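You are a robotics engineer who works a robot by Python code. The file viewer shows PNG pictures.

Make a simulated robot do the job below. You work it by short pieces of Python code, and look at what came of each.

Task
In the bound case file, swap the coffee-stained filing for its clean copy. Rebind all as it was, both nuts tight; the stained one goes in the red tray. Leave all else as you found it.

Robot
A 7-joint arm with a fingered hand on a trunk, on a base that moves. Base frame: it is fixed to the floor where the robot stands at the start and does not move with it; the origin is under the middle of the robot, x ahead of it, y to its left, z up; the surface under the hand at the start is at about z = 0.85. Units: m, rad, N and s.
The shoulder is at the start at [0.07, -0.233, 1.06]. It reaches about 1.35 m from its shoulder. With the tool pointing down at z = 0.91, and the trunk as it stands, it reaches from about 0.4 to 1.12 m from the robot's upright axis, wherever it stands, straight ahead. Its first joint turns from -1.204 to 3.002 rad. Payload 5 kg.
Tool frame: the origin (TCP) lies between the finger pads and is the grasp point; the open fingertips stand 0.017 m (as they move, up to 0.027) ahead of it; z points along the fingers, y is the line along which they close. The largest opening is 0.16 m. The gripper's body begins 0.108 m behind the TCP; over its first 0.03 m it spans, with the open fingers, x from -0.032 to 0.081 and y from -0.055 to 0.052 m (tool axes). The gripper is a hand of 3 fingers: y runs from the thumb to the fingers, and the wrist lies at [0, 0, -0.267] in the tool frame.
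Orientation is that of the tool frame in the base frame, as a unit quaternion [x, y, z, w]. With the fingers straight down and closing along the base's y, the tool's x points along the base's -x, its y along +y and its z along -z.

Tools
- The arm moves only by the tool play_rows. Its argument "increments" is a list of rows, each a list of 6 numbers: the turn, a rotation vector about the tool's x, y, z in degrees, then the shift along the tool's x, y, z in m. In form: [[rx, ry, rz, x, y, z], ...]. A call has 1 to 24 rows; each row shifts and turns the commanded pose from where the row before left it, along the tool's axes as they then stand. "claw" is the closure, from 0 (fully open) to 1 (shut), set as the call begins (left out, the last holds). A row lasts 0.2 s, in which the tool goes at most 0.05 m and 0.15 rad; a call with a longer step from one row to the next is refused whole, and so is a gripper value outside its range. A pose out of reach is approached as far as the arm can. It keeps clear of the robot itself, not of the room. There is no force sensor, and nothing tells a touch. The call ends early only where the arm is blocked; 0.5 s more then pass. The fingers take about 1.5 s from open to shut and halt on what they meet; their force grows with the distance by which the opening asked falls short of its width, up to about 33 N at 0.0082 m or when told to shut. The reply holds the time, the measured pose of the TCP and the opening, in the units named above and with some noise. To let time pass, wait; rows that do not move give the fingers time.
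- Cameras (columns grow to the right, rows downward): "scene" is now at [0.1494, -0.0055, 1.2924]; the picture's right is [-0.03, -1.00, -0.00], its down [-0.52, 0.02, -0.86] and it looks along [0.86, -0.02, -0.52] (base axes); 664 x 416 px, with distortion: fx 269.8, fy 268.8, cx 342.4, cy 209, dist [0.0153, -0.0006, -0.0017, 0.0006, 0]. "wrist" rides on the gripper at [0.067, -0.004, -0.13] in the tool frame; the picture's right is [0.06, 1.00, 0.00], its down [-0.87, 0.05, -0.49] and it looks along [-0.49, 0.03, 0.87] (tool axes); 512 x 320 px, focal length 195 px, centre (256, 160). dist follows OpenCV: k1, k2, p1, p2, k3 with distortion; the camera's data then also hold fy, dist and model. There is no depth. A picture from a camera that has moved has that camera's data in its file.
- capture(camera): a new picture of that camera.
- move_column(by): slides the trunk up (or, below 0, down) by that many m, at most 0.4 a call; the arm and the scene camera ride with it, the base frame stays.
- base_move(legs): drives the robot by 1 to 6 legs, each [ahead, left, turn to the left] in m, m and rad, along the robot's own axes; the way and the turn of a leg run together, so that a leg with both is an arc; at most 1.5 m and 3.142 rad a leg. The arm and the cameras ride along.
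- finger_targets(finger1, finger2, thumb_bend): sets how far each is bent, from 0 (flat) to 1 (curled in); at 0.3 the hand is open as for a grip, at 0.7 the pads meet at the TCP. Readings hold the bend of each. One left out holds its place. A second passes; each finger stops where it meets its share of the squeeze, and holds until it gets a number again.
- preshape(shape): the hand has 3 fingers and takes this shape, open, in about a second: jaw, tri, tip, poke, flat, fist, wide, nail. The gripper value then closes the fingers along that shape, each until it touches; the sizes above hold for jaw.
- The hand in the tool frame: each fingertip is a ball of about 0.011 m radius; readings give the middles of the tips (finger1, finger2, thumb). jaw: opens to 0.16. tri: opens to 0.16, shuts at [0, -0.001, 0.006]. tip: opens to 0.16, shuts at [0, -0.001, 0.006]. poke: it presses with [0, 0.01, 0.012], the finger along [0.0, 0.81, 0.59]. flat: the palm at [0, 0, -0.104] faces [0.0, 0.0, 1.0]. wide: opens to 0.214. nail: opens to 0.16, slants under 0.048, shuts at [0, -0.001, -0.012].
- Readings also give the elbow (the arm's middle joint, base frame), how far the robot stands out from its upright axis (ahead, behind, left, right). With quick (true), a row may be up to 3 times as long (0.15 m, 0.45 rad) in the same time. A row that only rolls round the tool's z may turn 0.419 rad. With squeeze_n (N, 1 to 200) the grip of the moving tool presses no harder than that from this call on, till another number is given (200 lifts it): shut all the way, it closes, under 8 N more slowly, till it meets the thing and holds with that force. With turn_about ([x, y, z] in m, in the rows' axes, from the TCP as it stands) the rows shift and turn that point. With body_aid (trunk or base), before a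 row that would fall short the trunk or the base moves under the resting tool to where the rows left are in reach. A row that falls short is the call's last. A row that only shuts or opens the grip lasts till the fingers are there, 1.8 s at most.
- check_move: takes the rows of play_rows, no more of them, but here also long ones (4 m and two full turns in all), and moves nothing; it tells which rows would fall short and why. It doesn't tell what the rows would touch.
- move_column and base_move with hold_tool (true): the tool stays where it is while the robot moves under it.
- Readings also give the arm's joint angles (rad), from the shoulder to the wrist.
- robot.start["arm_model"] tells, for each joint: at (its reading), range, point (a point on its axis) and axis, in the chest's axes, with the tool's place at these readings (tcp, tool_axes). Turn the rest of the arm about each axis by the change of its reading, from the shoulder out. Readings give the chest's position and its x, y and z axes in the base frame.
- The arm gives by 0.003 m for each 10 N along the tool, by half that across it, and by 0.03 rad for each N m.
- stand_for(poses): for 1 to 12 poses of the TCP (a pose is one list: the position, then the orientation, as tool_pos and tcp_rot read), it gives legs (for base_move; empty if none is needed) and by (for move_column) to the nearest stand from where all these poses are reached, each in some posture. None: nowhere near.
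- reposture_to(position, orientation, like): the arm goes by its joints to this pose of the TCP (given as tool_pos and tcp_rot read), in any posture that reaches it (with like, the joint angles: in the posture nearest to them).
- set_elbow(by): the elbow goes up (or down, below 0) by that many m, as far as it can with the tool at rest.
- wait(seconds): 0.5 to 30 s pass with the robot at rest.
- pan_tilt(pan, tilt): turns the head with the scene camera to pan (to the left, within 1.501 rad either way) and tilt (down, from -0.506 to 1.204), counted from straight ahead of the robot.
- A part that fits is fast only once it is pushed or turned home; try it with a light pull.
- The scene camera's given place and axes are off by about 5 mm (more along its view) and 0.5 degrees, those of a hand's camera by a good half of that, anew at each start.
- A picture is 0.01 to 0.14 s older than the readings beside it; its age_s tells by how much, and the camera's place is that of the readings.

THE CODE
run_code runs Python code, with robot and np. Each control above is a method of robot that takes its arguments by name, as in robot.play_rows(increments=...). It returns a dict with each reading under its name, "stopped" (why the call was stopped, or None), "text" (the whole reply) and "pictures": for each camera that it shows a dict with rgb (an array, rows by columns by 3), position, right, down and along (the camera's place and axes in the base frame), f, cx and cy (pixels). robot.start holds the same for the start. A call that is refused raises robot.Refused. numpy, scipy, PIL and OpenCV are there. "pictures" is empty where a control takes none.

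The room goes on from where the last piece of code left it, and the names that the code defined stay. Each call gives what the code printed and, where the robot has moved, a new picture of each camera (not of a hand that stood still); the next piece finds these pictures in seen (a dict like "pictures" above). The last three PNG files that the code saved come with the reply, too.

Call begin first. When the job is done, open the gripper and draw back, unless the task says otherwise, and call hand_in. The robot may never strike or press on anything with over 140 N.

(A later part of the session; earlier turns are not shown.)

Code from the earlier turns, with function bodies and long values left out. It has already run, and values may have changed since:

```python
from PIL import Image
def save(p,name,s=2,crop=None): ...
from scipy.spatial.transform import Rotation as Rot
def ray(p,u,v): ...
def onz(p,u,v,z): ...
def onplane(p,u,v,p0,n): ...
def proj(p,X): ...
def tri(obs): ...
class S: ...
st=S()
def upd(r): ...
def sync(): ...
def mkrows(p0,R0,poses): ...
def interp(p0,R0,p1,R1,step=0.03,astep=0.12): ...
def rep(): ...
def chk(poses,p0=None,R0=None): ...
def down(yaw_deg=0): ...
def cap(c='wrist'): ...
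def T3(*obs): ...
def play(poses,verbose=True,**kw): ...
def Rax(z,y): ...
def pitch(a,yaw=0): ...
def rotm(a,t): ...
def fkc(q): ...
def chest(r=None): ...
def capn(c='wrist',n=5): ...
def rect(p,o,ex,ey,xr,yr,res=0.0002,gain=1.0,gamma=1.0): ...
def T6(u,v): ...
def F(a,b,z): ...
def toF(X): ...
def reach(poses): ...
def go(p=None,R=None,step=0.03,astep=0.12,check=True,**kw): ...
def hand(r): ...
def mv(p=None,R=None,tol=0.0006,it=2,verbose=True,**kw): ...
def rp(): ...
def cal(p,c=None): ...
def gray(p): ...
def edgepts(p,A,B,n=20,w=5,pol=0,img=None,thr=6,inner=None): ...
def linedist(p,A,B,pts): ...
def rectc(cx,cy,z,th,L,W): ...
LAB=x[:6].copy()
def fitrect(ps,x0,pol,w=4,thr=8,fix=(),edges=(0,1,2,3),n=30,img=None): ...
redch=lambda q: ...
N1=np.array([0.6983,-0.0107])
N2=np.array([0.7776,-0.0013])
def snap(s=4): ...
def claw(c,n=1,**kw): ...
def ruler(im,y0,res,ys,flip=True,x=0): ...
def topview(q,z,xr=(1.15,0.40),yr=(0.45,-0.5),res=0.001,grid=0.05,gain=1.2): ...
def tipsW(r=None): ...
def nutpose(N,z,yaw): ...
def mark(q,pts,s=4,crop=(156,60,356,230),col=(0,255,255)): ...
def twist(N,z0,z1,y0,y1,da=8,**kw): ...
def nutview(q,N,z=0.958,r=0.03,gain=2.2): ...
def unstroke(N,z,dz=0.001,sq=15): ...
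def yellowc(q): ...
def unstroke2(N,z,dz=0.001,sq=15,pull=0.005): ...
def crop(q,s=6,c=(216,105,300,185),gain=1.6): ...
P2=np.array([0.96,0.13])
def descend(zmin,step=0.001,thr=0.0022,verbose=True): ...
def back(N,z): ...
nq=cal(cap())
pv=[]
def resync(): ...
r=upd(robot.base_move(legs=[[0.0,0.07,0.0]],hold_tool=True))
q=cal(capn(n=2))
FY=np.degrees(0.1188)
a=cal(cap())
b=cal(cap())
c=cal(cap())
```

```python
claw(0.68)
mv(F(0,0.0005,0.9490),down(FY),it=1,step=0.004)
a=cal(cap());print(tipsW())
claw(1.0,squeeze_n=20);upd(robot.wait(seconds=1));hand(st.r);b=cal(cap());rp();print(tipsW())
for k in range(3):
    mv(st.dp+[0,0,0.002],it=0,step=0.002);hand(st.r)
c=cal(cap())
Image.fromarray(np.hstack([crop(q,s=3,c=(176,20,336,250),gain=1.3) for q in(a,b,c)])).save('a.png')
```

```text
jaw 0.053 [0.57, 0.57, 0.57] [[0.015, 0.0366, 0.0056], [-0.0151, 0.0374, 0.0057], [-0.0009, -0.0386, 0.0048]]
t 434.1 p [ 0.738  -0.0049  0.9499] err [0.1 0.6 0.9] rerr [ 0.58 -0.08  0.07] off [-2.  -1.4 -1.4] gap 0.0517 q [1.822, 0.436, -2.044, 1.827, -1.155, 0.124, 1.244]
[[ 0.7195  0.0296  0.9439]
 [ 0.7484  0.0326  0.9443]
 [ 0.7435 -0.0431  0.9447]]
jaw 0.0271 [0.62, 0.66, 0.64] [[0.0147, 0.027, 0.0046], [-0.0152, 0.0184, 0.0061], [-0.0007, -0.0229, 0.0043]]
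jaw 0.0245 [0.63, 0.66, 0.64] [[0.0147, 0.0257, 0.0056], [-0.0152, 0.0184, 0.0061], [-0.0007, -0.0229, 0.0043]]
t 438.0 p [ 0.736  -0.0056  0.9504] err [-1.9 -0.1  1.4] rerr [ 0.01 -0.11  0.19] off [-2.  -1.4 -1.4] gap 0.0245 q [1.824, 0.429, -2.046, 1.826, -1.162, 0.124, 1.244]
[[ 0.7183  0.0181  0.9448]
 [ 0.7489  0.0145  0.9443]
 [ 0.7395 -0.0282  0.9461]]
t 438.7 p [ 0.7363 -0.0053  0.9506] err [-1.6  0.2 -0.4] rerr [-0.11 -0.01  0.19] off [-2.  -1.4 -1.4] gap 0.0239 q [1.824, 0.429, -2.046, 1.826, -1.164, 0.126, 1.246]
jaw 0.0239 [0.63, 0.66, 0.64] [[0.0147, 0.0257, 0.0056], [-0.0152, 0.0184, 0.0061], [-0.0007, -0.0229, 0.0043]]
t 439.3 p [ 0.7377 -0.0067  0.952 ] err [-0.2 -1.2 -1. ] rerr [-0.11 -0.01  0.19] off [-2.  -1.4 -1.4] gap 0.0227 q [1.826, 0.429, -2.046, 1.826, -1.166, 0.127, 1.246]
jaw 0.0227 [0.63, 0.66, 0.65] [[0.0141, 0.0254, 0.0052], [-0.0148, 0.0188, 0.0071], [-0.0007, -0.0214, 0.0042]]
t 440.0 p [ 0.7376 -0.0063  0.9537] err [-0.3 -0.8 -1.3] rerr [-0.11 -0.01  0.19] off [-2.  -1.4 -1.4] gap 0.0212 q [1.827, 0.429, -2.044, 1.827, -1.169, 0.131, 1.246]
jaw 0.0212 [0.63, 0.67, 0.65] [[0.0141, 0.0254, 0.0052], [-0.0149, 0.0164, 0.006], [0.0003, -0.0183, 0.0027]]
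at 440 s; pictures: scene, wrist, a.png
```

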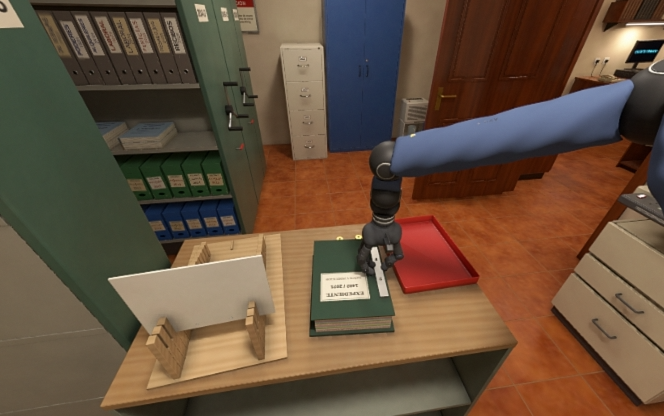

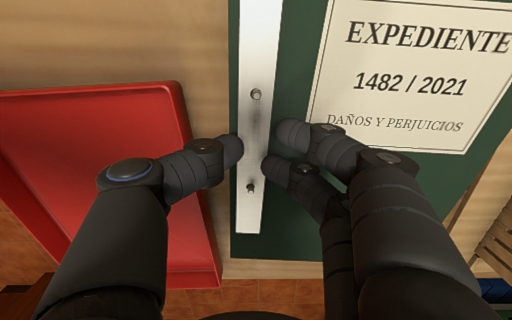

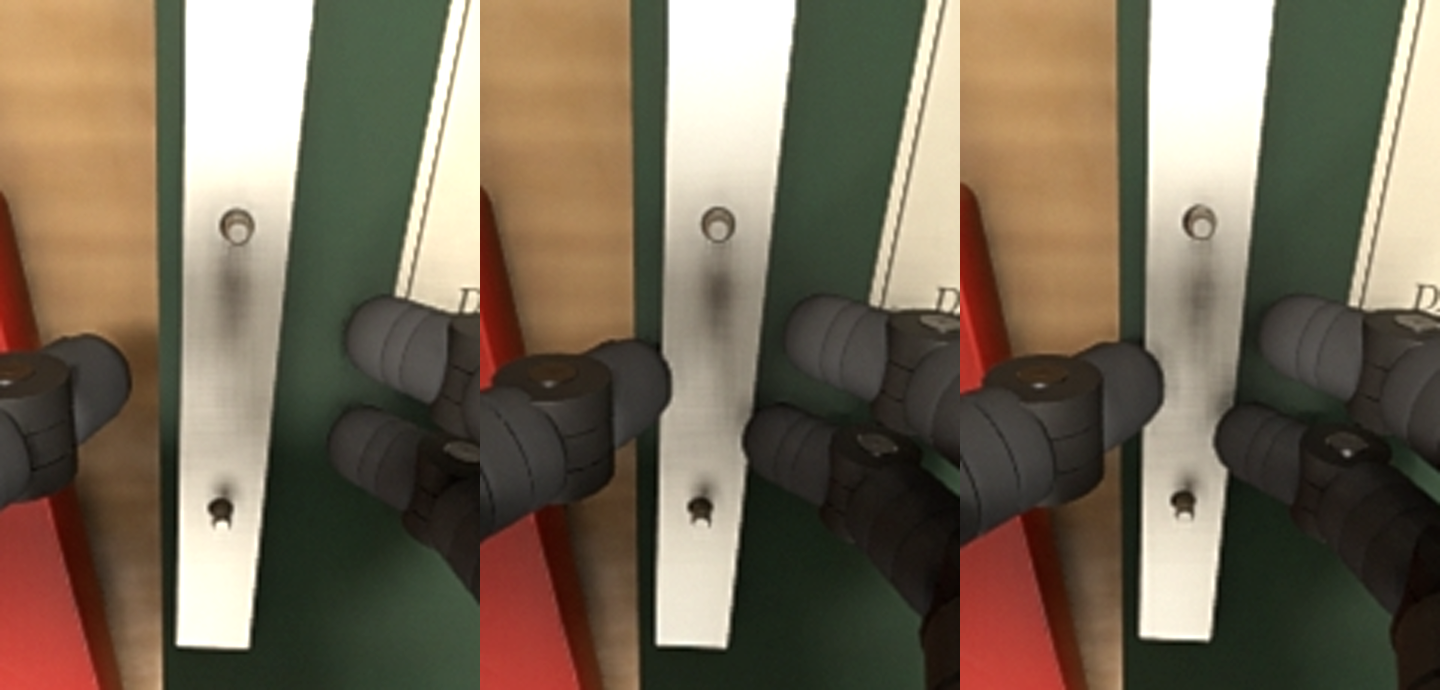

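```python
claw(0.68)
mv(F(0,0.0005,0.99),down(FY),it=0)
hand(upd(robot.preshape(shape='nail')));claw(0.785);hand(upd(robot.wait(seconds=1)))
mv(F(0,0.0005,0.945),down(FY),it=1,step=0.008)
a=cal(cap())
descend(0.932);hand(st.r);print(tipsW())
b=cal(cap())
Image.fromarray(np.hstack([crop(q,s=3,c=(156,20,356,250),gain=1.3) for q in(a,b)])).save('a.png')
```

```text
jaw 0.0502 [0.58, 0.57, 0.58] [[0.0151, 0.0349, 0.0052], [-0.015, 0.0355, 0.0057], [-0.0004, -0.0372, 0.0052]]
t 441.9 p [ 0.7365 -0.0075  0.9887] err [-1.4 -2.  -1.3] rerr [-0.23 -0.01  0.07] off [-2.  -1.4 -1.4] gap 0.0505 q [1.864, 0.44, -2.016, 1.84, -1.203, 0.166, 1.251]
nail 0.1599 [0.31, 0.31, 0.31] [[0.0152, 0.0892, 0.0075], [-0.0152, 0.0894, 0.0077], [-0.0007, -0.0912, 0.0058]]
nail 0.035 [0.66, 0.66, 0.51] [[0.0146, 0.0283, -0.0116], [-0.0146, 0.028, -0.0125], [-0.0003, -0.0302, -0.0137]]
nail 0.0348 [0.66, 0.66, 0.52] [[0.0146, 0.0283, -0.0116], [-0.0146, 0.028, -0.0125], [-0.0003, -0.0302, -0.0137]]
t 449.0 p [ 0.7386 -0.0065  0.9437] err [ 0.7 -1.  -1.3] rerr [-0.34 -0.02  0.19] off [-0.9 -0.9  0.4] gap 0.0348 q [1.819, 0.429, -2.044, 1.822, -1.169, 0.124, 1.244]
[(np.float64(0.944), np.float64(0.9436)), (np.float64(0.943), np.float64(0.9417)), (np.float64(0.942), np.float64(0.9418)), (np.float64(0.941), np.float64(0.9416)), (np.float64(0.94), np.float64(0.9395)), (np.float64(0.939), np.float64(0.9383)), (np.float64(0.938), np.float64(0.9382)), (np.float64(0.937), np.float64(0.9357)), (np.float64(0.936), np.float64(0.9357)), (np.float64(0.935), np.float64(0.9361)), (np.float64(0.934), np.float64(0.9346)), (np.float64(0.933), np.float64(0.9346)), (np.float64(0.932), np.float64(0.9319))]
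nail 0.0348 [0.66, 0.66, 0.52] [[0.0146, 0.0283, -0.0116], [-0.0146, 0.028, -0.0125], [-0.0003, -0.0302, -0.0137]]
[[ 0.7199  0.0187  0.9433]
 [ 0.7489  0.0219  0.9442]
 [ 0.7418 -0.0376  0.9458]]
at 455 s; pictures: scene, wrist, a.png
```

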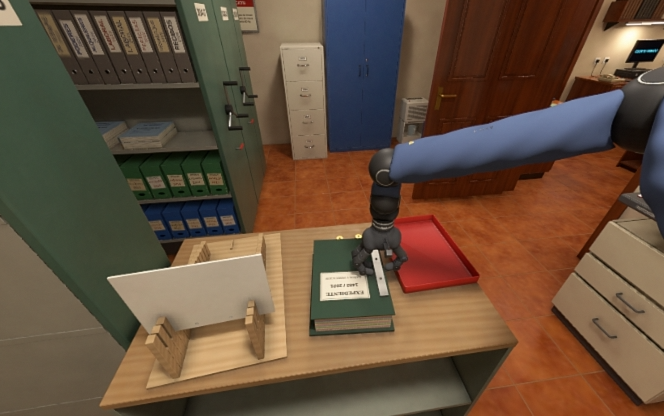

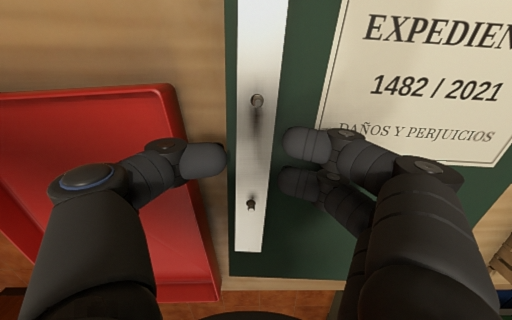

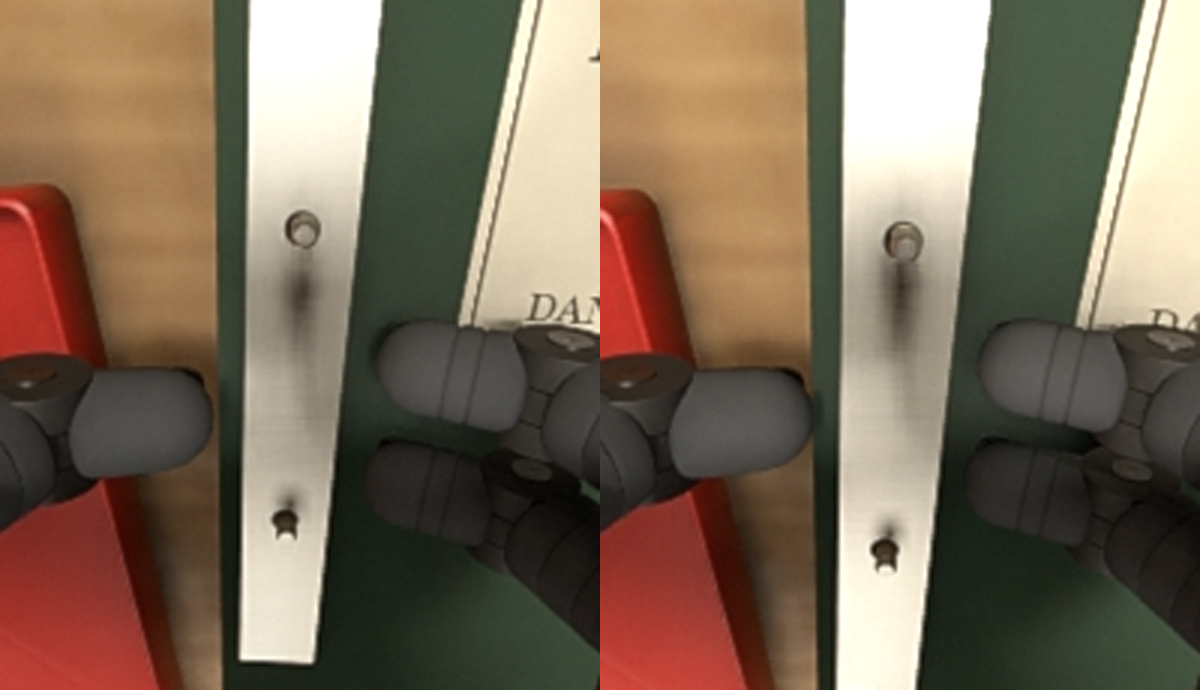

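```python
descend(0.926,thr=0.0025);hand(st.r);print(tipsW())
b=cal(cap())
Image.fromarray(crop(b,s=4,c=(156,20,356,250),gain=1.3)).save('a.png')
```

```text
[(np.float64(0.931), np.float64(0.9304)), (np.float64(0.93), np.float64(0.9299)), (np.float64(0.929), np.float64(0.9297)), (np.float64(0.928), np.float64(0.9296)), (np.float64(0.927), np.float64(0.9298))]
nail 0.0341 [0.67, 0.67, 0.52] [[0.0155, 0.027, -0.0124], [-0.0154, 0.0266, -0.0124], [-0.0004, -0.029, -0.0132]]
[[ 0.7204  0.0191  0.9423]
 [ 0.7511  0.0224  0.9423]
 [ 0.743  -0.0346  0.9429]]
at 458 s; pictures: scene, wrist, a.png
```

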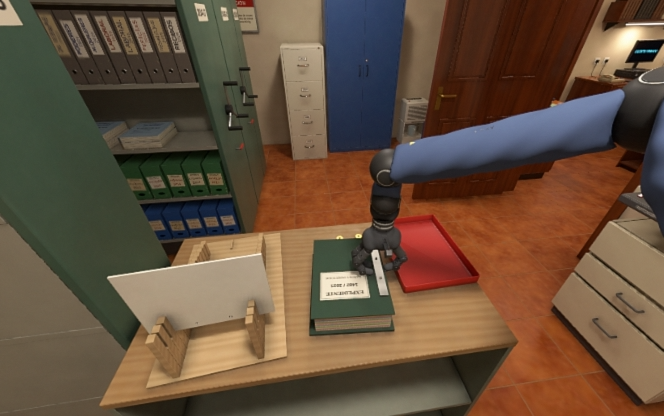

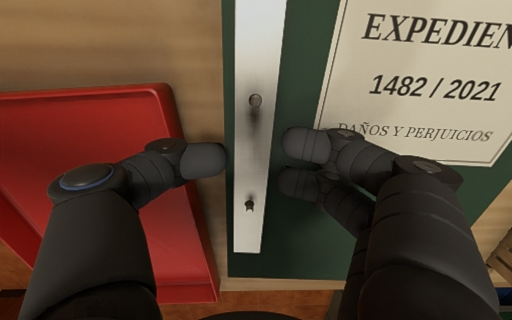

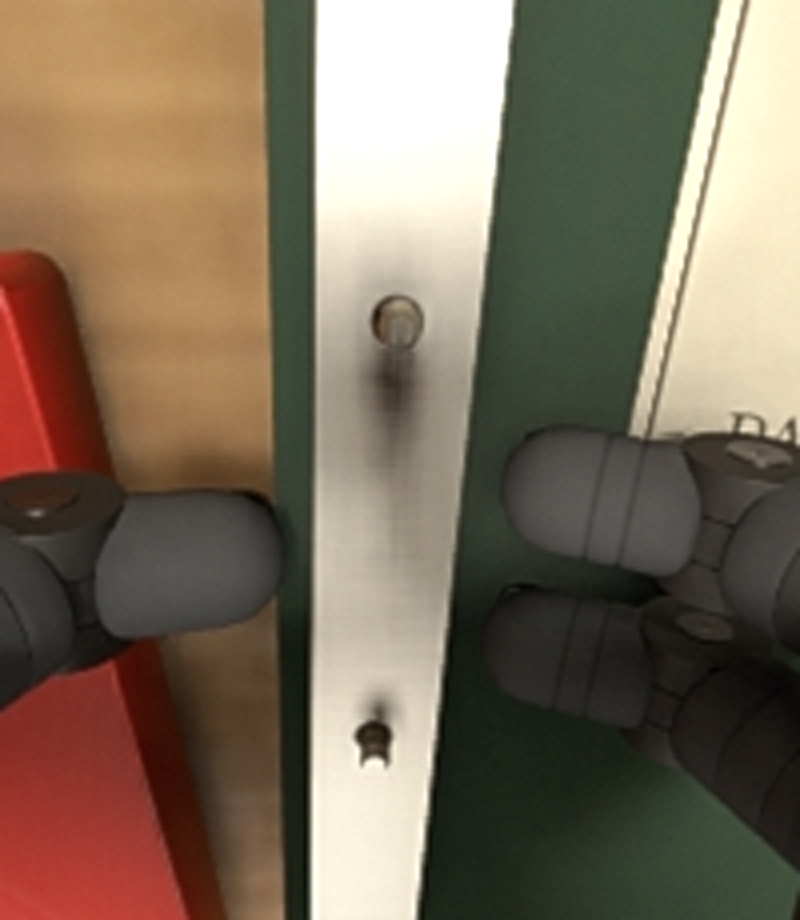

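```python
mv(F(0,0.003,0.935),down(FY),it=1,step=0.004)
mv(F(0,0.003,0.9305),down(FY),it=1,step=0.002)
a=cal(cap());print(tipsW())
claw(1.0,squeeze_n=7);upd(robot.wait(seconds=1));hand(st.r);b=cal(cap());rp();print(tipsW())
for k in range(2):
    mv(st.dp+[0,0,0.003],it=0,step=0.003);hand(st.r)
c=cal(cap())
Image.fromarray(np.hstack([crop(q,s=3,c=(176,20,336,270),gain=1.3) for q in(a,b,c)])).save('a.png')
```

```text
t 460.0 p [ 0.7385 -0.0034  0.9343] err [ 0.9 -0.4 -0.7] rerr [-0.11 -0.01 -0.5 ] off [ 0.4  0.2 -0.3] gap 0.036 q [1.806, 0.422, -2.047, 1.812, -1.157, 0.117, 1.251]
t 461.2 p [ 0.7373 -0.002   0.9302] err [-0.3  1.  -0.3] rerr [0.11 0.12 0.07] off [-0.9  1.5  0.2] gap 0.0348 q [1.803, 0.422, -2.047, 1.813, -1.154, 0.113, 1.244]
[[ 0.7192  0.0234  0.9418]
 [ 0.7492  0.0258  0.9425]
 [ 0.7409 -0.0316  0.9432]]
nail 0.0211 [0.72, 0.72, 0.52] [[0.015, 0.0167, -0.0117], [-0.0145, 0.0172, -0.012], [0.0007, -0.0278, -0.0122]]
nail 0.0158 [0.73, 0.73, 0.53] [[0.0153, 0.0151, -0.0121], [-0.0147, 0.0153, -0.012], [-0.0004, -0.0262, -0.0127]]
t 463.1 p [ 0.7371 -0.0018  0.9307] err [-0.5  1.2  0.2] rerr [-0.01  0.11  0.07] off [-0.9  1.5  0.2] gap 0.0158 q [1.803, 0.421, -2.049, 1.813, -1.155, 0.113, 1.244]
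[[ 0.7201  0.0114  0.9428]
 [ 0.7499  0.0152  0.9427]
 [ 0.7407 -0.0278  0.9434]]
t 463.5 p [ 0.7368 -0.0011  0.9324] err [-0.8  1.9 -1.1] rerr [-0.01  0.11  0.07] off [-0.9  1.5  0.2] gap 0.0151 q [1.805, 0.422, -2.047, 1.813, -1.157, 0.115, 1.244]
nail 0.0151 [0.73, 0.73, 0.53] [[0.0153, 0.0151, -0.0121], [-0.0147, 0.0153, -0.012], [-0.0004, -0.0262, -0.0127]]
t 464.2 p [ 0.7371 -0.002   0.935 ] err [-0.5  1.  -1.5] rerr [-0.01  0.11  0.07] off [-0.9  1.5  0.2] gap 0.0136 q [1.808, 0.422, -2.044, 1.817, -1.161, 0.119, 1.246]
nail 0.0136 [0.73, 0.73, 0.54] [[0.0153, 0.0151, -0.0121], [-0.0148, 0.014, -0.012], [-0.0002, -0.025, -0.0129]]
at 464 s; pictures: scene, wrist, a.png
```

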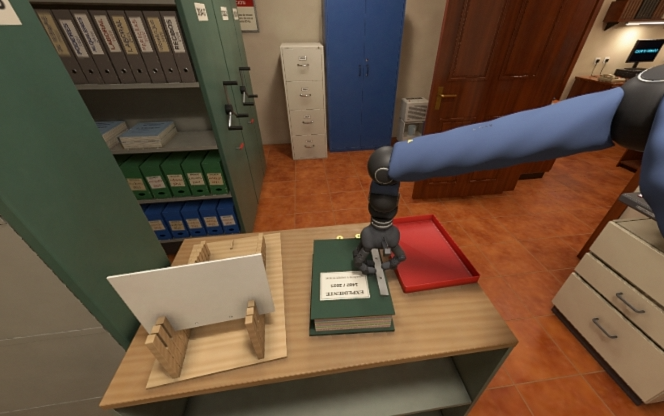

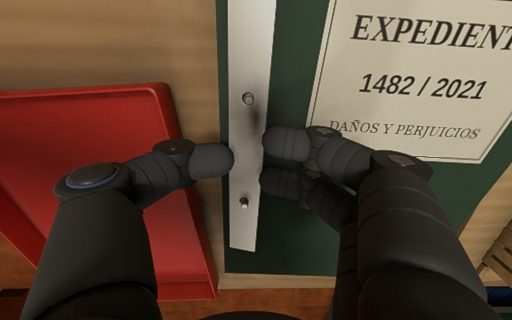

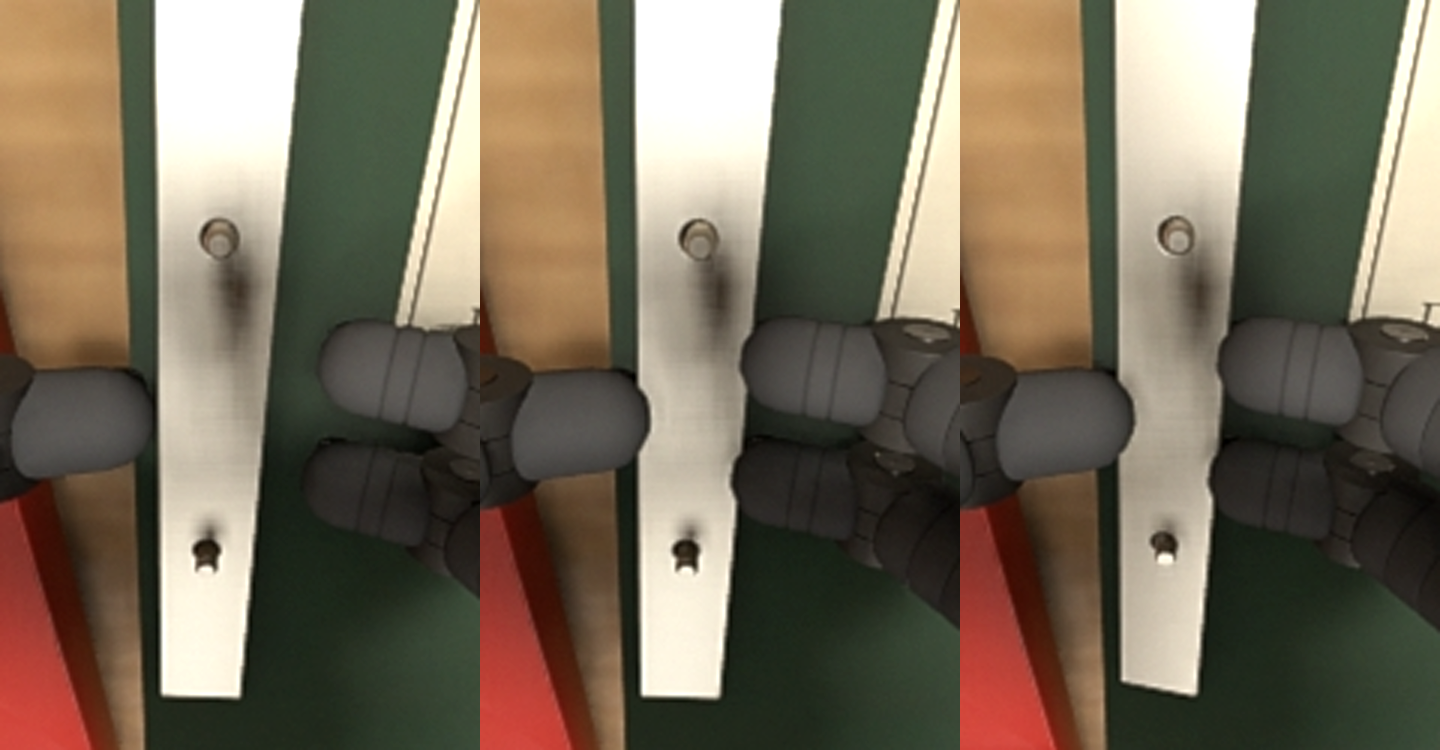

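```python
mv(F(0,0.002,0.931),down(FY),it=0,step=0.002)
claw(0.80);hand(upd(robot.wait(seconds=0.5)))
mv(F(0,0.0015,0.9295),down(FY),it=1,step=0.002)
a=cal(cap());print(tipsW())
claw(1.0,squeeze_n=25);upd(robot.wait(seconds=1.5));hand(st.r);b=cal(cap());rp();print(tipsW())
for k in range(2):
    mv(st.dp+[0,0,0.003],it=0,step=0.003);hand(st.r)
c=cal(cap())
Image.fromarray(np.hstack([crop(q,s=3,c=(176,20,336,270),gain=1.3) for q in(a,b,c)])).save('a.png')
```

```text
t 465.1 p [ 0.7377 -0.0024  0.9345] err [-0.1  1.6  3.5] rerr [-0.24  0.22  0.07] off [-0.9  1.5  0.2] gap 0.0136 q [1.805, 0.422, -2.044, 1.813, -1.161, 0.115, 1.244]
nail 0.0338 [0.67, 0.67, 0.51] [[0.0151, 0.0274, -0.0127], [-0.0146, 0.027, -0.0108], [-0.0003, -0.0299, -0.0131]]
nail 0.033 [0.67, 0.67, 0.52] [[0.0151, 0.0274, -0.0127], [-0.0146, 0.027, -0.0108], [-0.0008, -0.0285, -0.0117]]
t 468.3 p [ 0.7368 -0.0046  0.9303] err [-1.  -0.1  0.8] rerr [0.11 0.12 0.07] off [-1.1  0.7 -2.1] gap 0.033 q [1.799, 0.428, -2.046, 1.812, -1.155, 0.112, 1.237]
[[ 0.7186  0.0208  0.9431]
 [ 0.7484  0.0227  0.9417]
 [ 0.7403 -0.0319  0.9433]]
nail 0.0254 [0.71, 0.71, 0.51] [[0.0147, 0.0197, -0.0119], [-0.0142, 0.0194, -0.012], [0.0, -0.0299, -0.0121]]
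nail 0.0173 [0.72, 0.72, 0.52] [[0.0153, 0.0169, -0.0128], [-0.0159, 0.0164, -0.0119], [0.0001, -0.0276, -0.0119]]
t 470.5 p [ 0.7384 -0.0042  0.9298] err [0.6 0.3 0.3] rerr [-0.46  0.09  0.19] off [-1.1  0.7 -2.1] gap 0.0173 q [1.801, 0.421, -2.047, 1.812, -1.162, 0.11, 1.243]
[[ 0.7212  0.0108  0.9425]
 [ 0.7522  0.0141  0.9415]
 [ 0.7417 -0.0315  0.9419]]
t 471.1 p [ 0.7384 -0.0044  0.9303] err [ 0.6  0.1 -2.2] rerr [-0.35  0.09  0.19] off [-1.1  0.7 -2.1] gap 0.0165 q [1.812, 0.419, -2.059, 1.815, -1.152, 0.115, 1.246]
nail 0.0165 [0.72, 0.72, 0.52] [[0.0153, 0.0169, -0.0128], [-0.0159, 0.0164, -0.0119], [0.0001, -0.0276, -0.0119]]
t 472.0 p [ 0.7373 -0.0037  0.9321] err [-0.5  0.8 -3.4] rerr [-0.24  0.1  -0.04] off [-1.1  0.7 -2.1] gap 0.0152 q [1.812, 0.421, -2.058, 1.817, -1.152, 0.117, 1.246]
nail 0.0152 [0.72, 0.72, 0.52] [[0.0147, 0.0168, -0.0122], [-0.0159, 0.0164, -0.0119], [-0.0008, -0.0282, -0.0107]]
at 473 s; pictures: scene, wrist, a.png
```

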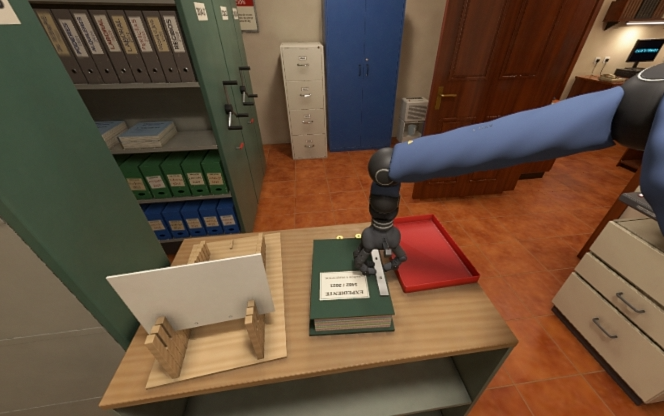

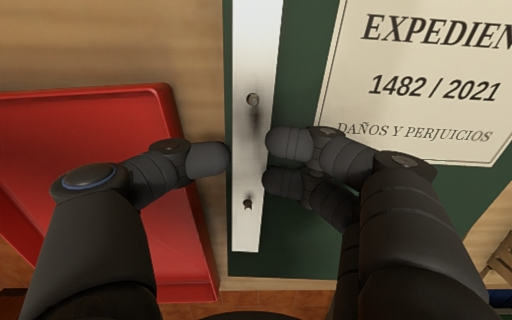

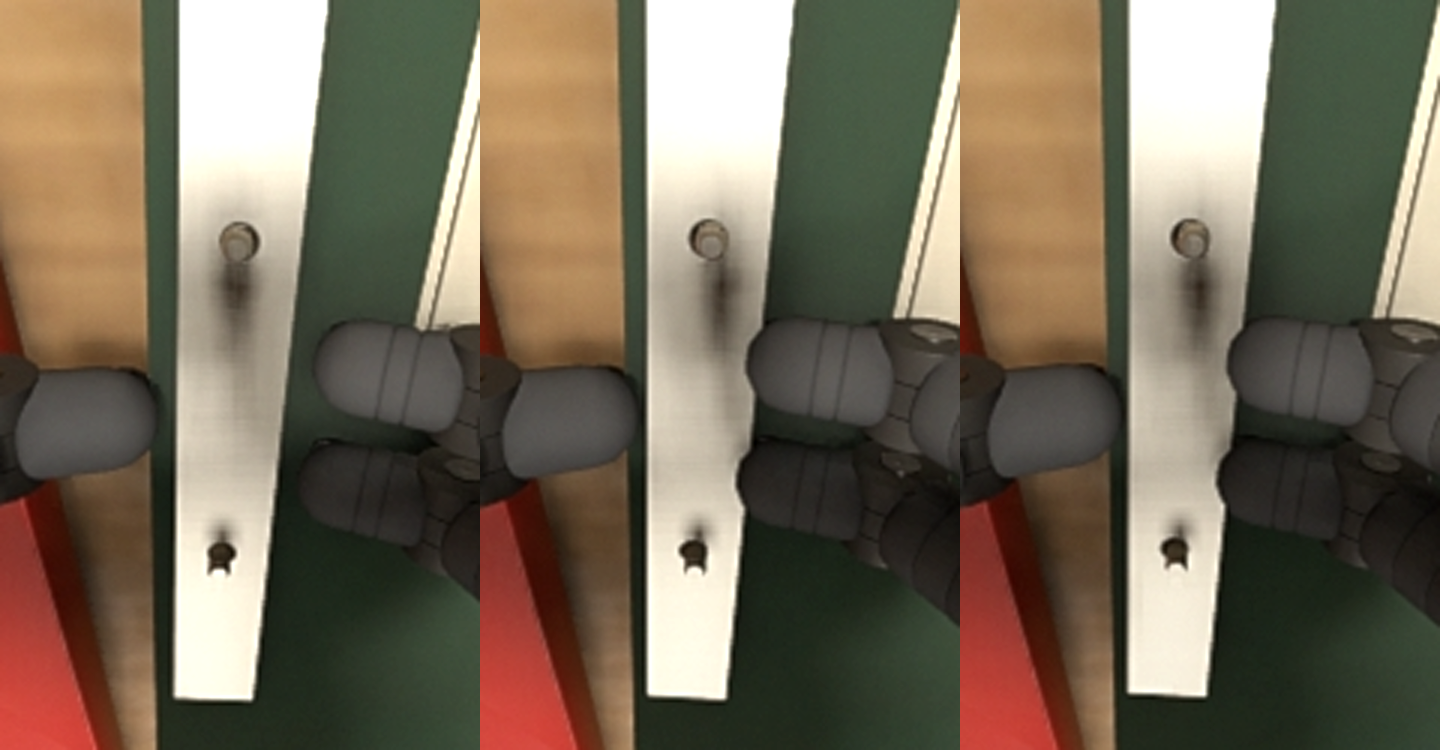

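```python
claw(0.80);hand(upd(robot.wait(seconds=0.5)))
mv(F(0,0.005,0.937),down(FY),it=1,step=0.003)
mv(F(0,0.005,0.9305),down(FY),it=1,step=0.002)
a=cal(cap());print([toF(t) for t in tipsW()])
claw(1.0,squeeze_n=25);upd(robot.wait(seconds=1.5));hand(st.r);b=cal(cap());rp();print([toF(t) for t in tipsW()])
for k in range(2):
    mv(st.dp+[0,0,0.003],it=0,step=0.003);hand(st.r)
c=cal(cap())
Image.fromarray(np.hstack([crop(q,s=3,c=(176,20,336,270),gain=1.3) for q in(a,b,c)])).save('a.png')
```

```text
nail 0.0319 [0.67, 0.67, 0.52] [[0.0156, 0.0258, -0.0123], [-0.0138, 0.0256, -0.0124], [0.0, -0.0296, -0.013]]
nail 0.0324 [0.67, 0.67, 0.52] [[0.0155, 0.027, -0.0119], [-0.0138, 0.0256, -0.0124], [0.0003, -0.0276, -0.0135]]
t 477.6 p [ 0.7389 -0.0009  0.9391] err [1.5 0.1 2.1] rerr [ 0.13 -0.34  0.19] off [-0.1 -0.3  0.8] gap 0.0324 q [1.815, 0.422, -2.049, 1.82, -1.152, 0.115, 1.251]
t 479.3 p [ 0.7375 -0.0013  0.9303] err [ 0.1 -0.3 -0.2] rerr [0.22 0.13 0.07] off [-1.2  0.3 -1. ] gap 0.0328 q [1.805, 0.421, -2.051, 1.813, -1.15, 0.117, 1.244]
[array([-0.0149,  0.031 ,  0.942 ]), array([0.0139, 0.0303, 0.9428]), array([-0.0002, -0.0229,  0.9437])]
nail 0.025 [0.71, 0.71, 0.52] [[0.0149, 0.0195, -0.0115], [-0.0157, 0.0201, -0.0123], [0.0003, -0.0276, -0.0135]]
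nail 0.0141 [0.73, 0.73, 0.54] [[0.0154, 0.0153, -0.0121], [-0.0155, 0.0153, -0.0122], [0.0, -0.0244, -0.0137]]
t 481.5 p [ 0.737  -0.0015  0.9307] err [-0.4 -0.5  0.2] rerr [-0.01  0.11  0.07] off [-1.2  0.3 -1. ] gap 0.0141 q [1.805, 0.419, -2.051, 1.813, -1.152, 0.119, 1.246]
[array([-0.0158,  0.0199,  0.9428]), array([0.0151, 0.0199, 0.9429]), array([-0.0004, -0.0198,  0.9444])]
t 482.2 p [ 0.7367 -0.0018  0.9315] err [-0.7 -0.8 -2. ] rerr [0.1  0.24 0.07] off [-1.2  0.3 -1. ] gap 0.0136 q [1.806, 0.421, -2.049, 1.815, -1.154, 0.119, 1.246]
nail 0.0136 [0.73, 0.73, 0.54] [[0.0154, 0.0153, -0.0121], [-0.0155, 0.0153, -0.0122], [0.0, -0.0244, -0.0137]]
t 482.7 p [ 0.7361 -0.0014  0.9346] err [-1.3 -0.4 -1.9] rerr [0.1  0.24 0.07] off [-1.2  0.3 -1. ] gap 0.0117 q [1.81, 0.421, -2.047, 1.817, -1.157, 0.122, 1.248]
nail 0.0117 [0.73, 0.73, 0.54] [[0.0149, 0.0136, -0.012], [-0.0151, 0.0147, -0.0121], [-0.0004, -0.025, -0.0117]]
at 483 s; pictures: scene, wrist, a.png
```

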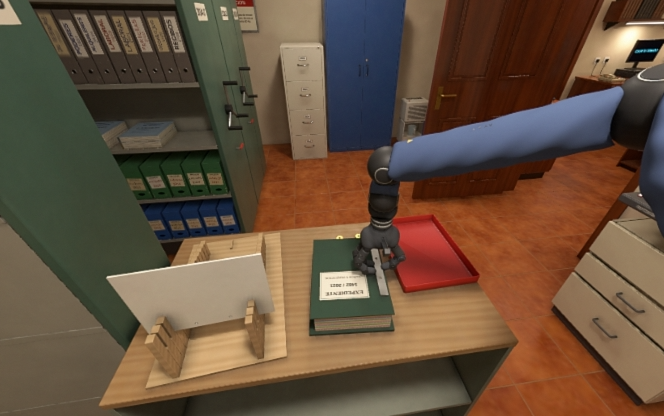

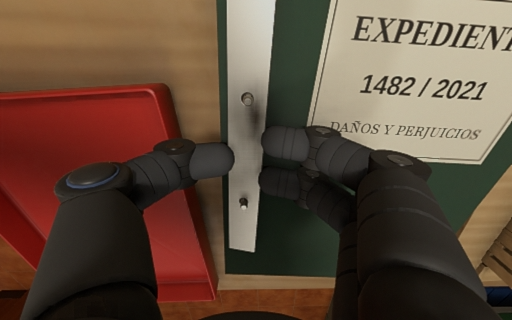

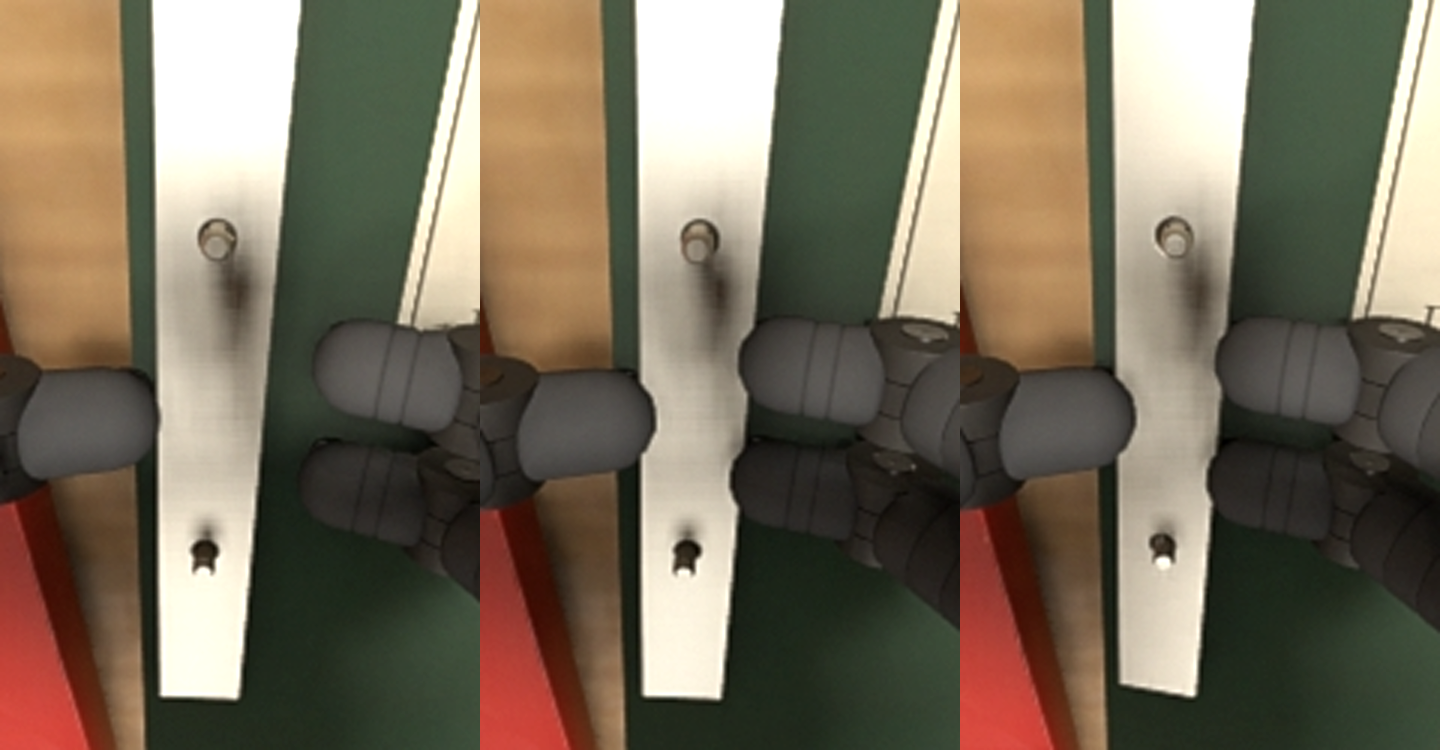

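```python
qs=[]
for k in range(3):
    mv(st.dp+[0,0,0.002],it=0,step=0.002);hand(st.r);qs.append(cal(cap()))
Image.fromarray(np.hstack([crop(q,s=3,c=(176,20,336,270),gain=1.3) for q in qs])).save('a.png')
```

```text
t 483.2 p [ 0.7368 -0.0003  0.9361] err [-0.6  0.7 -2.4] rerr [0.21 0.36 0.07] off [-1.2  0.3 -1. ] gap 0.0117 q [1.81, 0.422, -2.046, 1.817, -1.157, 0.122, 1.248]
nail 0.0117 [0.73, 0.73, 0.54] [[0.0149, 0.0136, -0.012], [-0.0151, 0.0147, -0.0121], [-0.0004, -0.025, -0.0117]]
t 483.7 p [ 0.7366 -0.0008  0.9378] err [-0.8  0.2 -2.7] rerr [0.21 0.36 0.07] off [-1.2  0.3 -1. ] gap 0.0116 q [1.813, 0.424, -2.044, 1.819, -1.159, 0.124, 1.248]
nail 0.0116 [0.73, 0.73, 0.54] [[0.0149, 0.0136, -0.012], [-0.0151, 0.0147, -0.0121], [-0.0004, -0.025, -0.0117]]
t 484.2 p [ 0.7366 -0.0012  0.9415] err [-0.8 -0.2 -1. ] rerr [0.22 0.24 0.07] off [-1.2  0.3 -1. ] gap 0.0116 q [1.815, 0.424, -2.042, 1.82, -1.161, 0.127, 1.248]
nail 0.0116 [0.73, 0.73, 0.54] [[0.0149, 0.0136, -0.012], [-0.0151, 0.0147, -0.0121], [-0.0004, -0.025, -0.0117]]
at 484 s; pictures: scene, wrist, a.png
```

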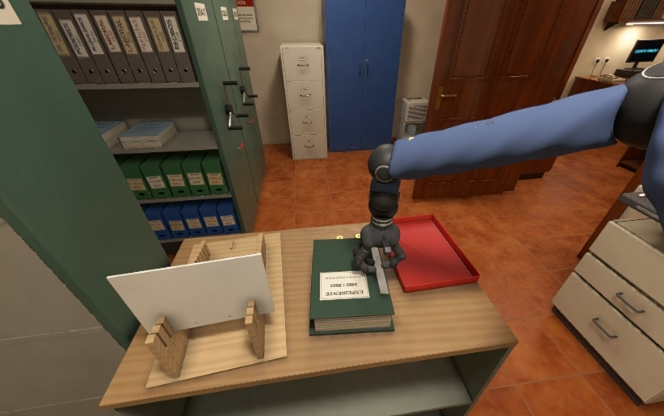

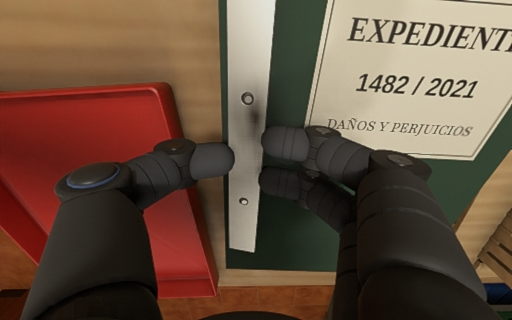

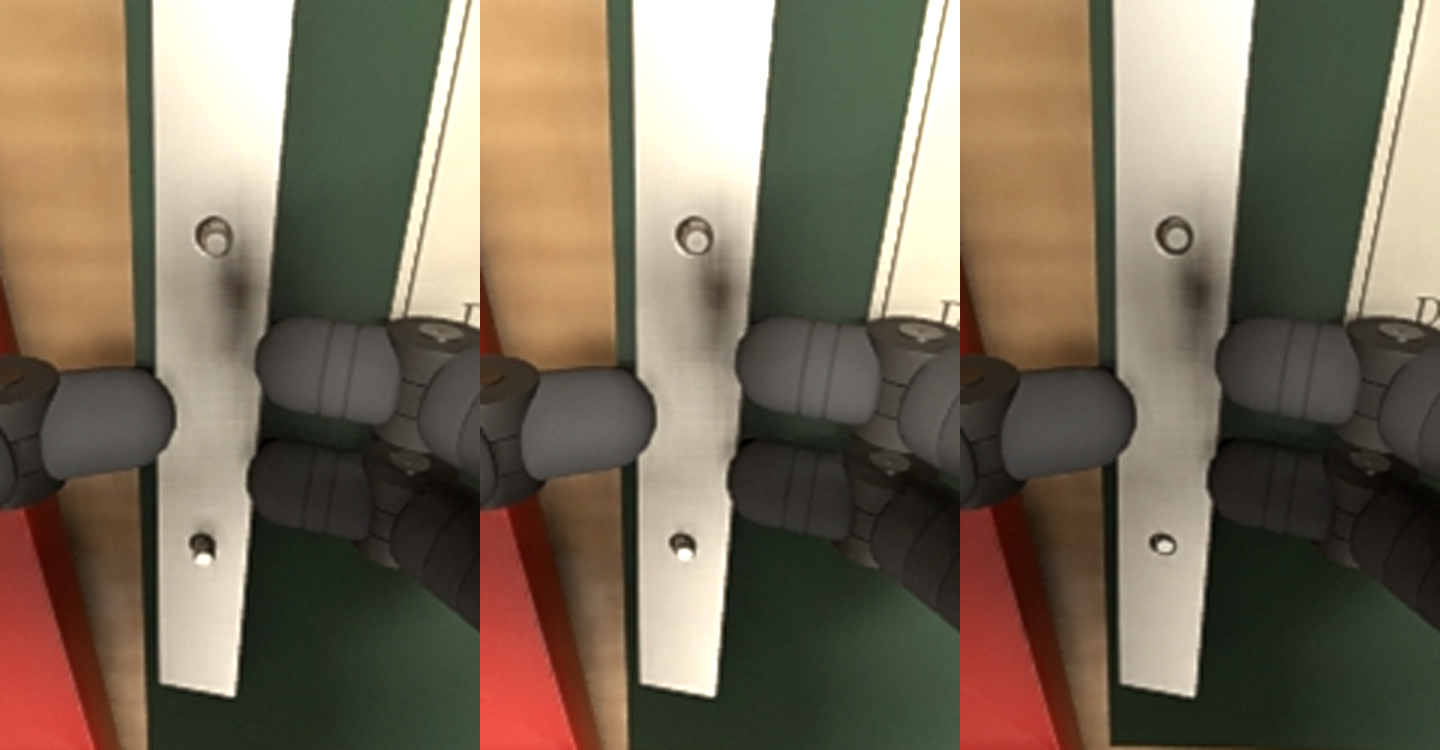

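```python
qs=[]
mv(st.dp+[0,0,0.008],it=0,step=0.002);hand(st.r);qs.append(cal(cap()))
mv(st.dp+[0,0,0.012],it=0,step=0.003);hand(st.r);qs.append(cal(cap()))
hand(upd(robot.wait(seconds=3)));qs.append(cal(cap()))
Image.fromarray(np.hstack([crop(q,s=3,c=(176,20,336,270),gain=1.3) for q in qs])).save('a.png')
```

```text
t 485.3 p [ 0.737  -0.001   0.9488] err [-0.4  0.  -1.7] rerr [0.21 0.36 0.07] off [-1.2  0.3 -1. ] gap 0.0112 q [1.824, 0.426, -2.035, 1.822, -1.169, 0.136, 1.25]
nail 0.0112 [0.73, 0.73, 0.54] [[0.0149, 0.0136, -0.012], [-0.0151, 0.0147, -0.0121], [0.0004, -0.0243, -0.012]]
t 486.6 p [0.7371 0.0008 0.9612] err [-0.3  1.8 -1.3] rerr [0.21 0.36 0.07] off [-1.2  0.3 -1. ] gap 0.0112 q [1.841, 0.426, -2.037, 1.827, -1.171, 0.15, 1.253]
nail 0.0112 [0.73, 0.73, 0.54] [[0.0149, 0.0136, -0.012], [-0.0151, 0.0147, -0.0121], [0.0004, -0.0243, -0.012]]
nail 0.0113 [0.73, 0.73, 0.54] [[0.0154, 0.0134, -0.0109], [-0.0151, 0.0147, -0.0121], [-0.0006, -0.024, -0.0136]]
at 490 s; pictures: scene, wrist, a.png
```

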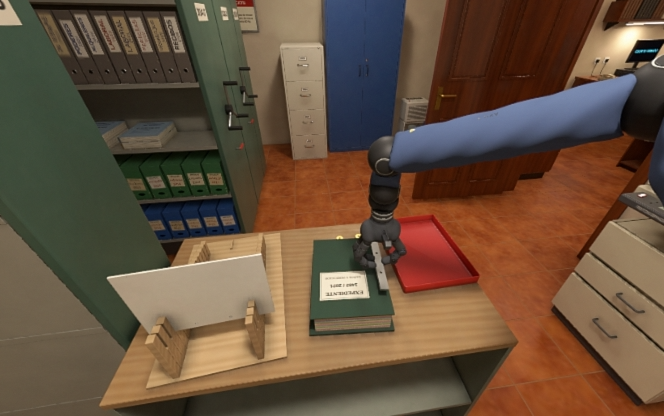

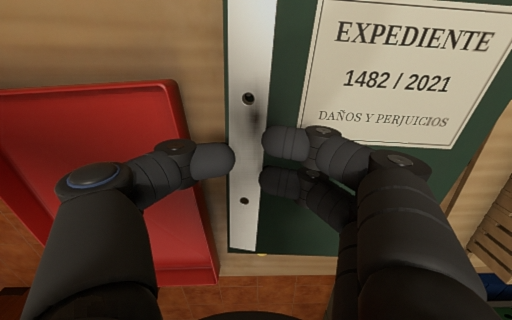

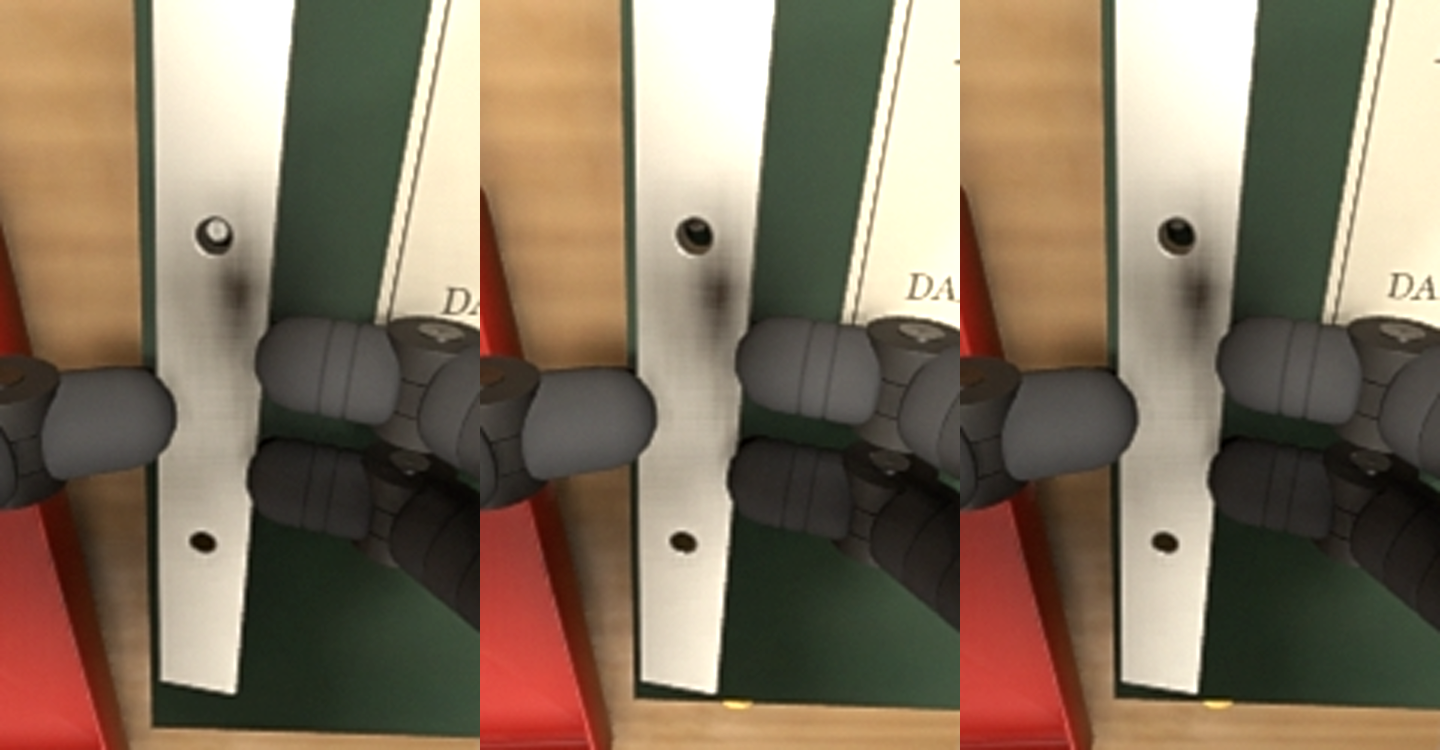

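```python
PS=np.array([0.915,0.278])
mv([st.dp[0],st.dp[1],0.975],it=0,step=0.005)
mv(np.r_[PS,0.975],down(10),it=0,step=0.012);hand(st.r)
mv(np.r_[PS,0.88],down(10),it=1,step=0.008);hand(st.r)
q=cal(cap());save(q,'a.png',2.5)
```

```text
t 490.5 p [ 0.7363 -0.0001  0.9735] err [-1.1  0.9 -1.5] rerr [0.22 0.24 0.07] off [-1.2  0.3 -1. ] gap 0.0113 q [1.854, 0.429, -2.026, 1.833, -1.183, 0.164, 1.253]
t 497.2 p [0.9143 0.2773 0.9744] err [-0.7 -0.7 -0.6] rerr [ 0.09  0.24 -0.48] off [-1.2  0.3 -1. ] gap 0.011 q [1.745, -0.192, -2.075, 0.895, -1.239, 0.464, 0.958]
nail 0.011 [0.73, 0.73, 0.54] [[0.0158, 0.0147, -0.0105], [-0.0149, 0.0149, -0.0111], [-0.0006, -0.024, -0.0136]]
t 500.8 p [0.9159 0.2768 0.8804] err [ 0.9 -1.2  0.4] rerr [-0.25  0.21  0.1 ] off [-0.9 -1.3  1. ] gap 0.011 q [1.639, -0.222, -2.136, 0.829, -1.168, 0.428, 0.948]
nail 0.011 [0.73, 0.73, 0.54] [[0.0158, 0.0147, -0.0105], [-0.0149, 0.0149, -0.0111], [-0.0006, -0.024, -0.0136]]
at 501 s; pictures: scene, wrist, a.png
```

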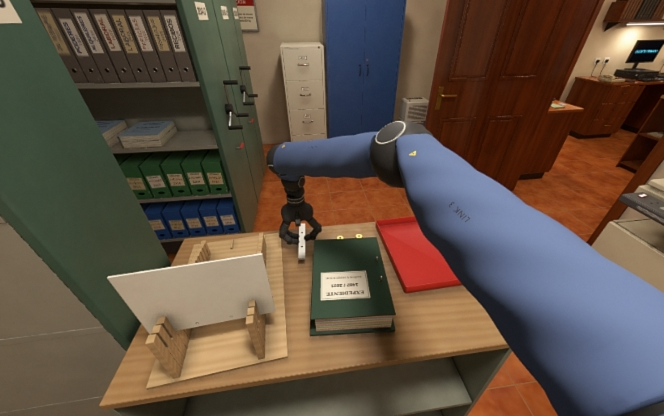

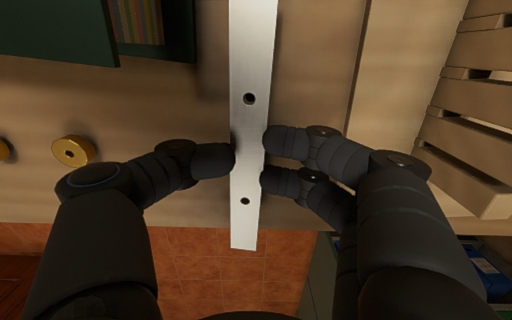

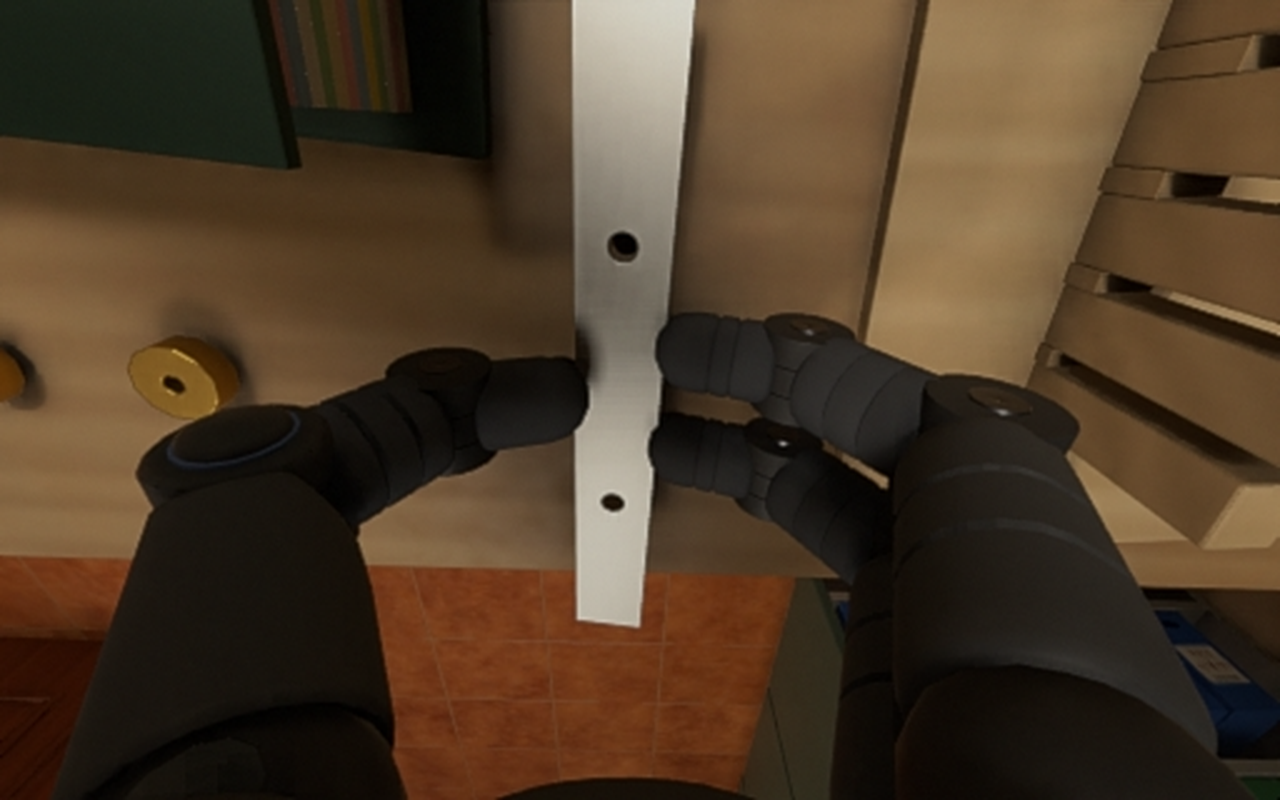

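```python
mv(np.r_[PS,0.859],down(10),it=1,step=0.004)
descend(0.847,thr=0.002);hand(st.r)
claw(0.76)
mv(st.dp+[0,0,0.03],it=0,step=0.006)
sq=cal(capn(n=2));save(sq,'a.png',2.5)
mv(np.r_[PS,1.02],it=0)
```

```text
t 503.5 p [0.9161 0.2773 0.8589] err [ 1.1 -0.7 -0.1] rerr [ 0.27 -0.44 -0.02] off [-0.5 -0.3 -0.5] gap 0.0111 q [1.611, -0.218, -2.136, 0.824, -1.145, 0.401, 0.949]
[(np.float64(0.858), np.float64(0.8589)), (np.float64(0.857), np.float64(0.8565)), (np.float64(0.856), np.float64(0.8554)), (np.float64(0.855), np.float64(0.8553)), (np.float64(0.854), np.float64(0.8542)), (np.float64(0.853), np.float64(0.8534)), (np.float64(0.852), np.float64(0.8531)), (np.float64(0.851), np.float64(0.8529)), (np.float64(0.85), np.float64(0.8525))]
nail 0.0119 [0.72, 0.72, 0.54] [[0.0158, 0.0147, -0.0105], [-0.0149, 0.0149, -0.0111], [0.0005, -0.0244, -0.0142]]
nail 0.0393 [0.64, 0.65, 0.5] [[0.0151, 0.0314, -0.0126], [-0.0145, 0.0301, -0.0106], [0.0, -0.032, -0.0134]]
t 510.4 p [0.9144 0.277  0.8791] err [-0.6 -1.  -0.9] rerr [ 0.38 -0.43  0.1 ] off [-0.5 -0.3 -0.5] gap 0.0391 q [1.625, -0.213, -2.128, 0.84, -1.152, 0.401, 0.953]
t 512.0 p [0.9152 0.2777 1.0204] err [ 0.2 -0.3  0.4] rerr [ 0.36 -0.2  -0.02] off [-0.5 -0.3 -0.5] gap 0.0391 q [1.778, -0.18, -2.035, 0.909, -1.279, 0.459, 0.937]
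at 512 s; pictures: scene, wrist, a.png
```

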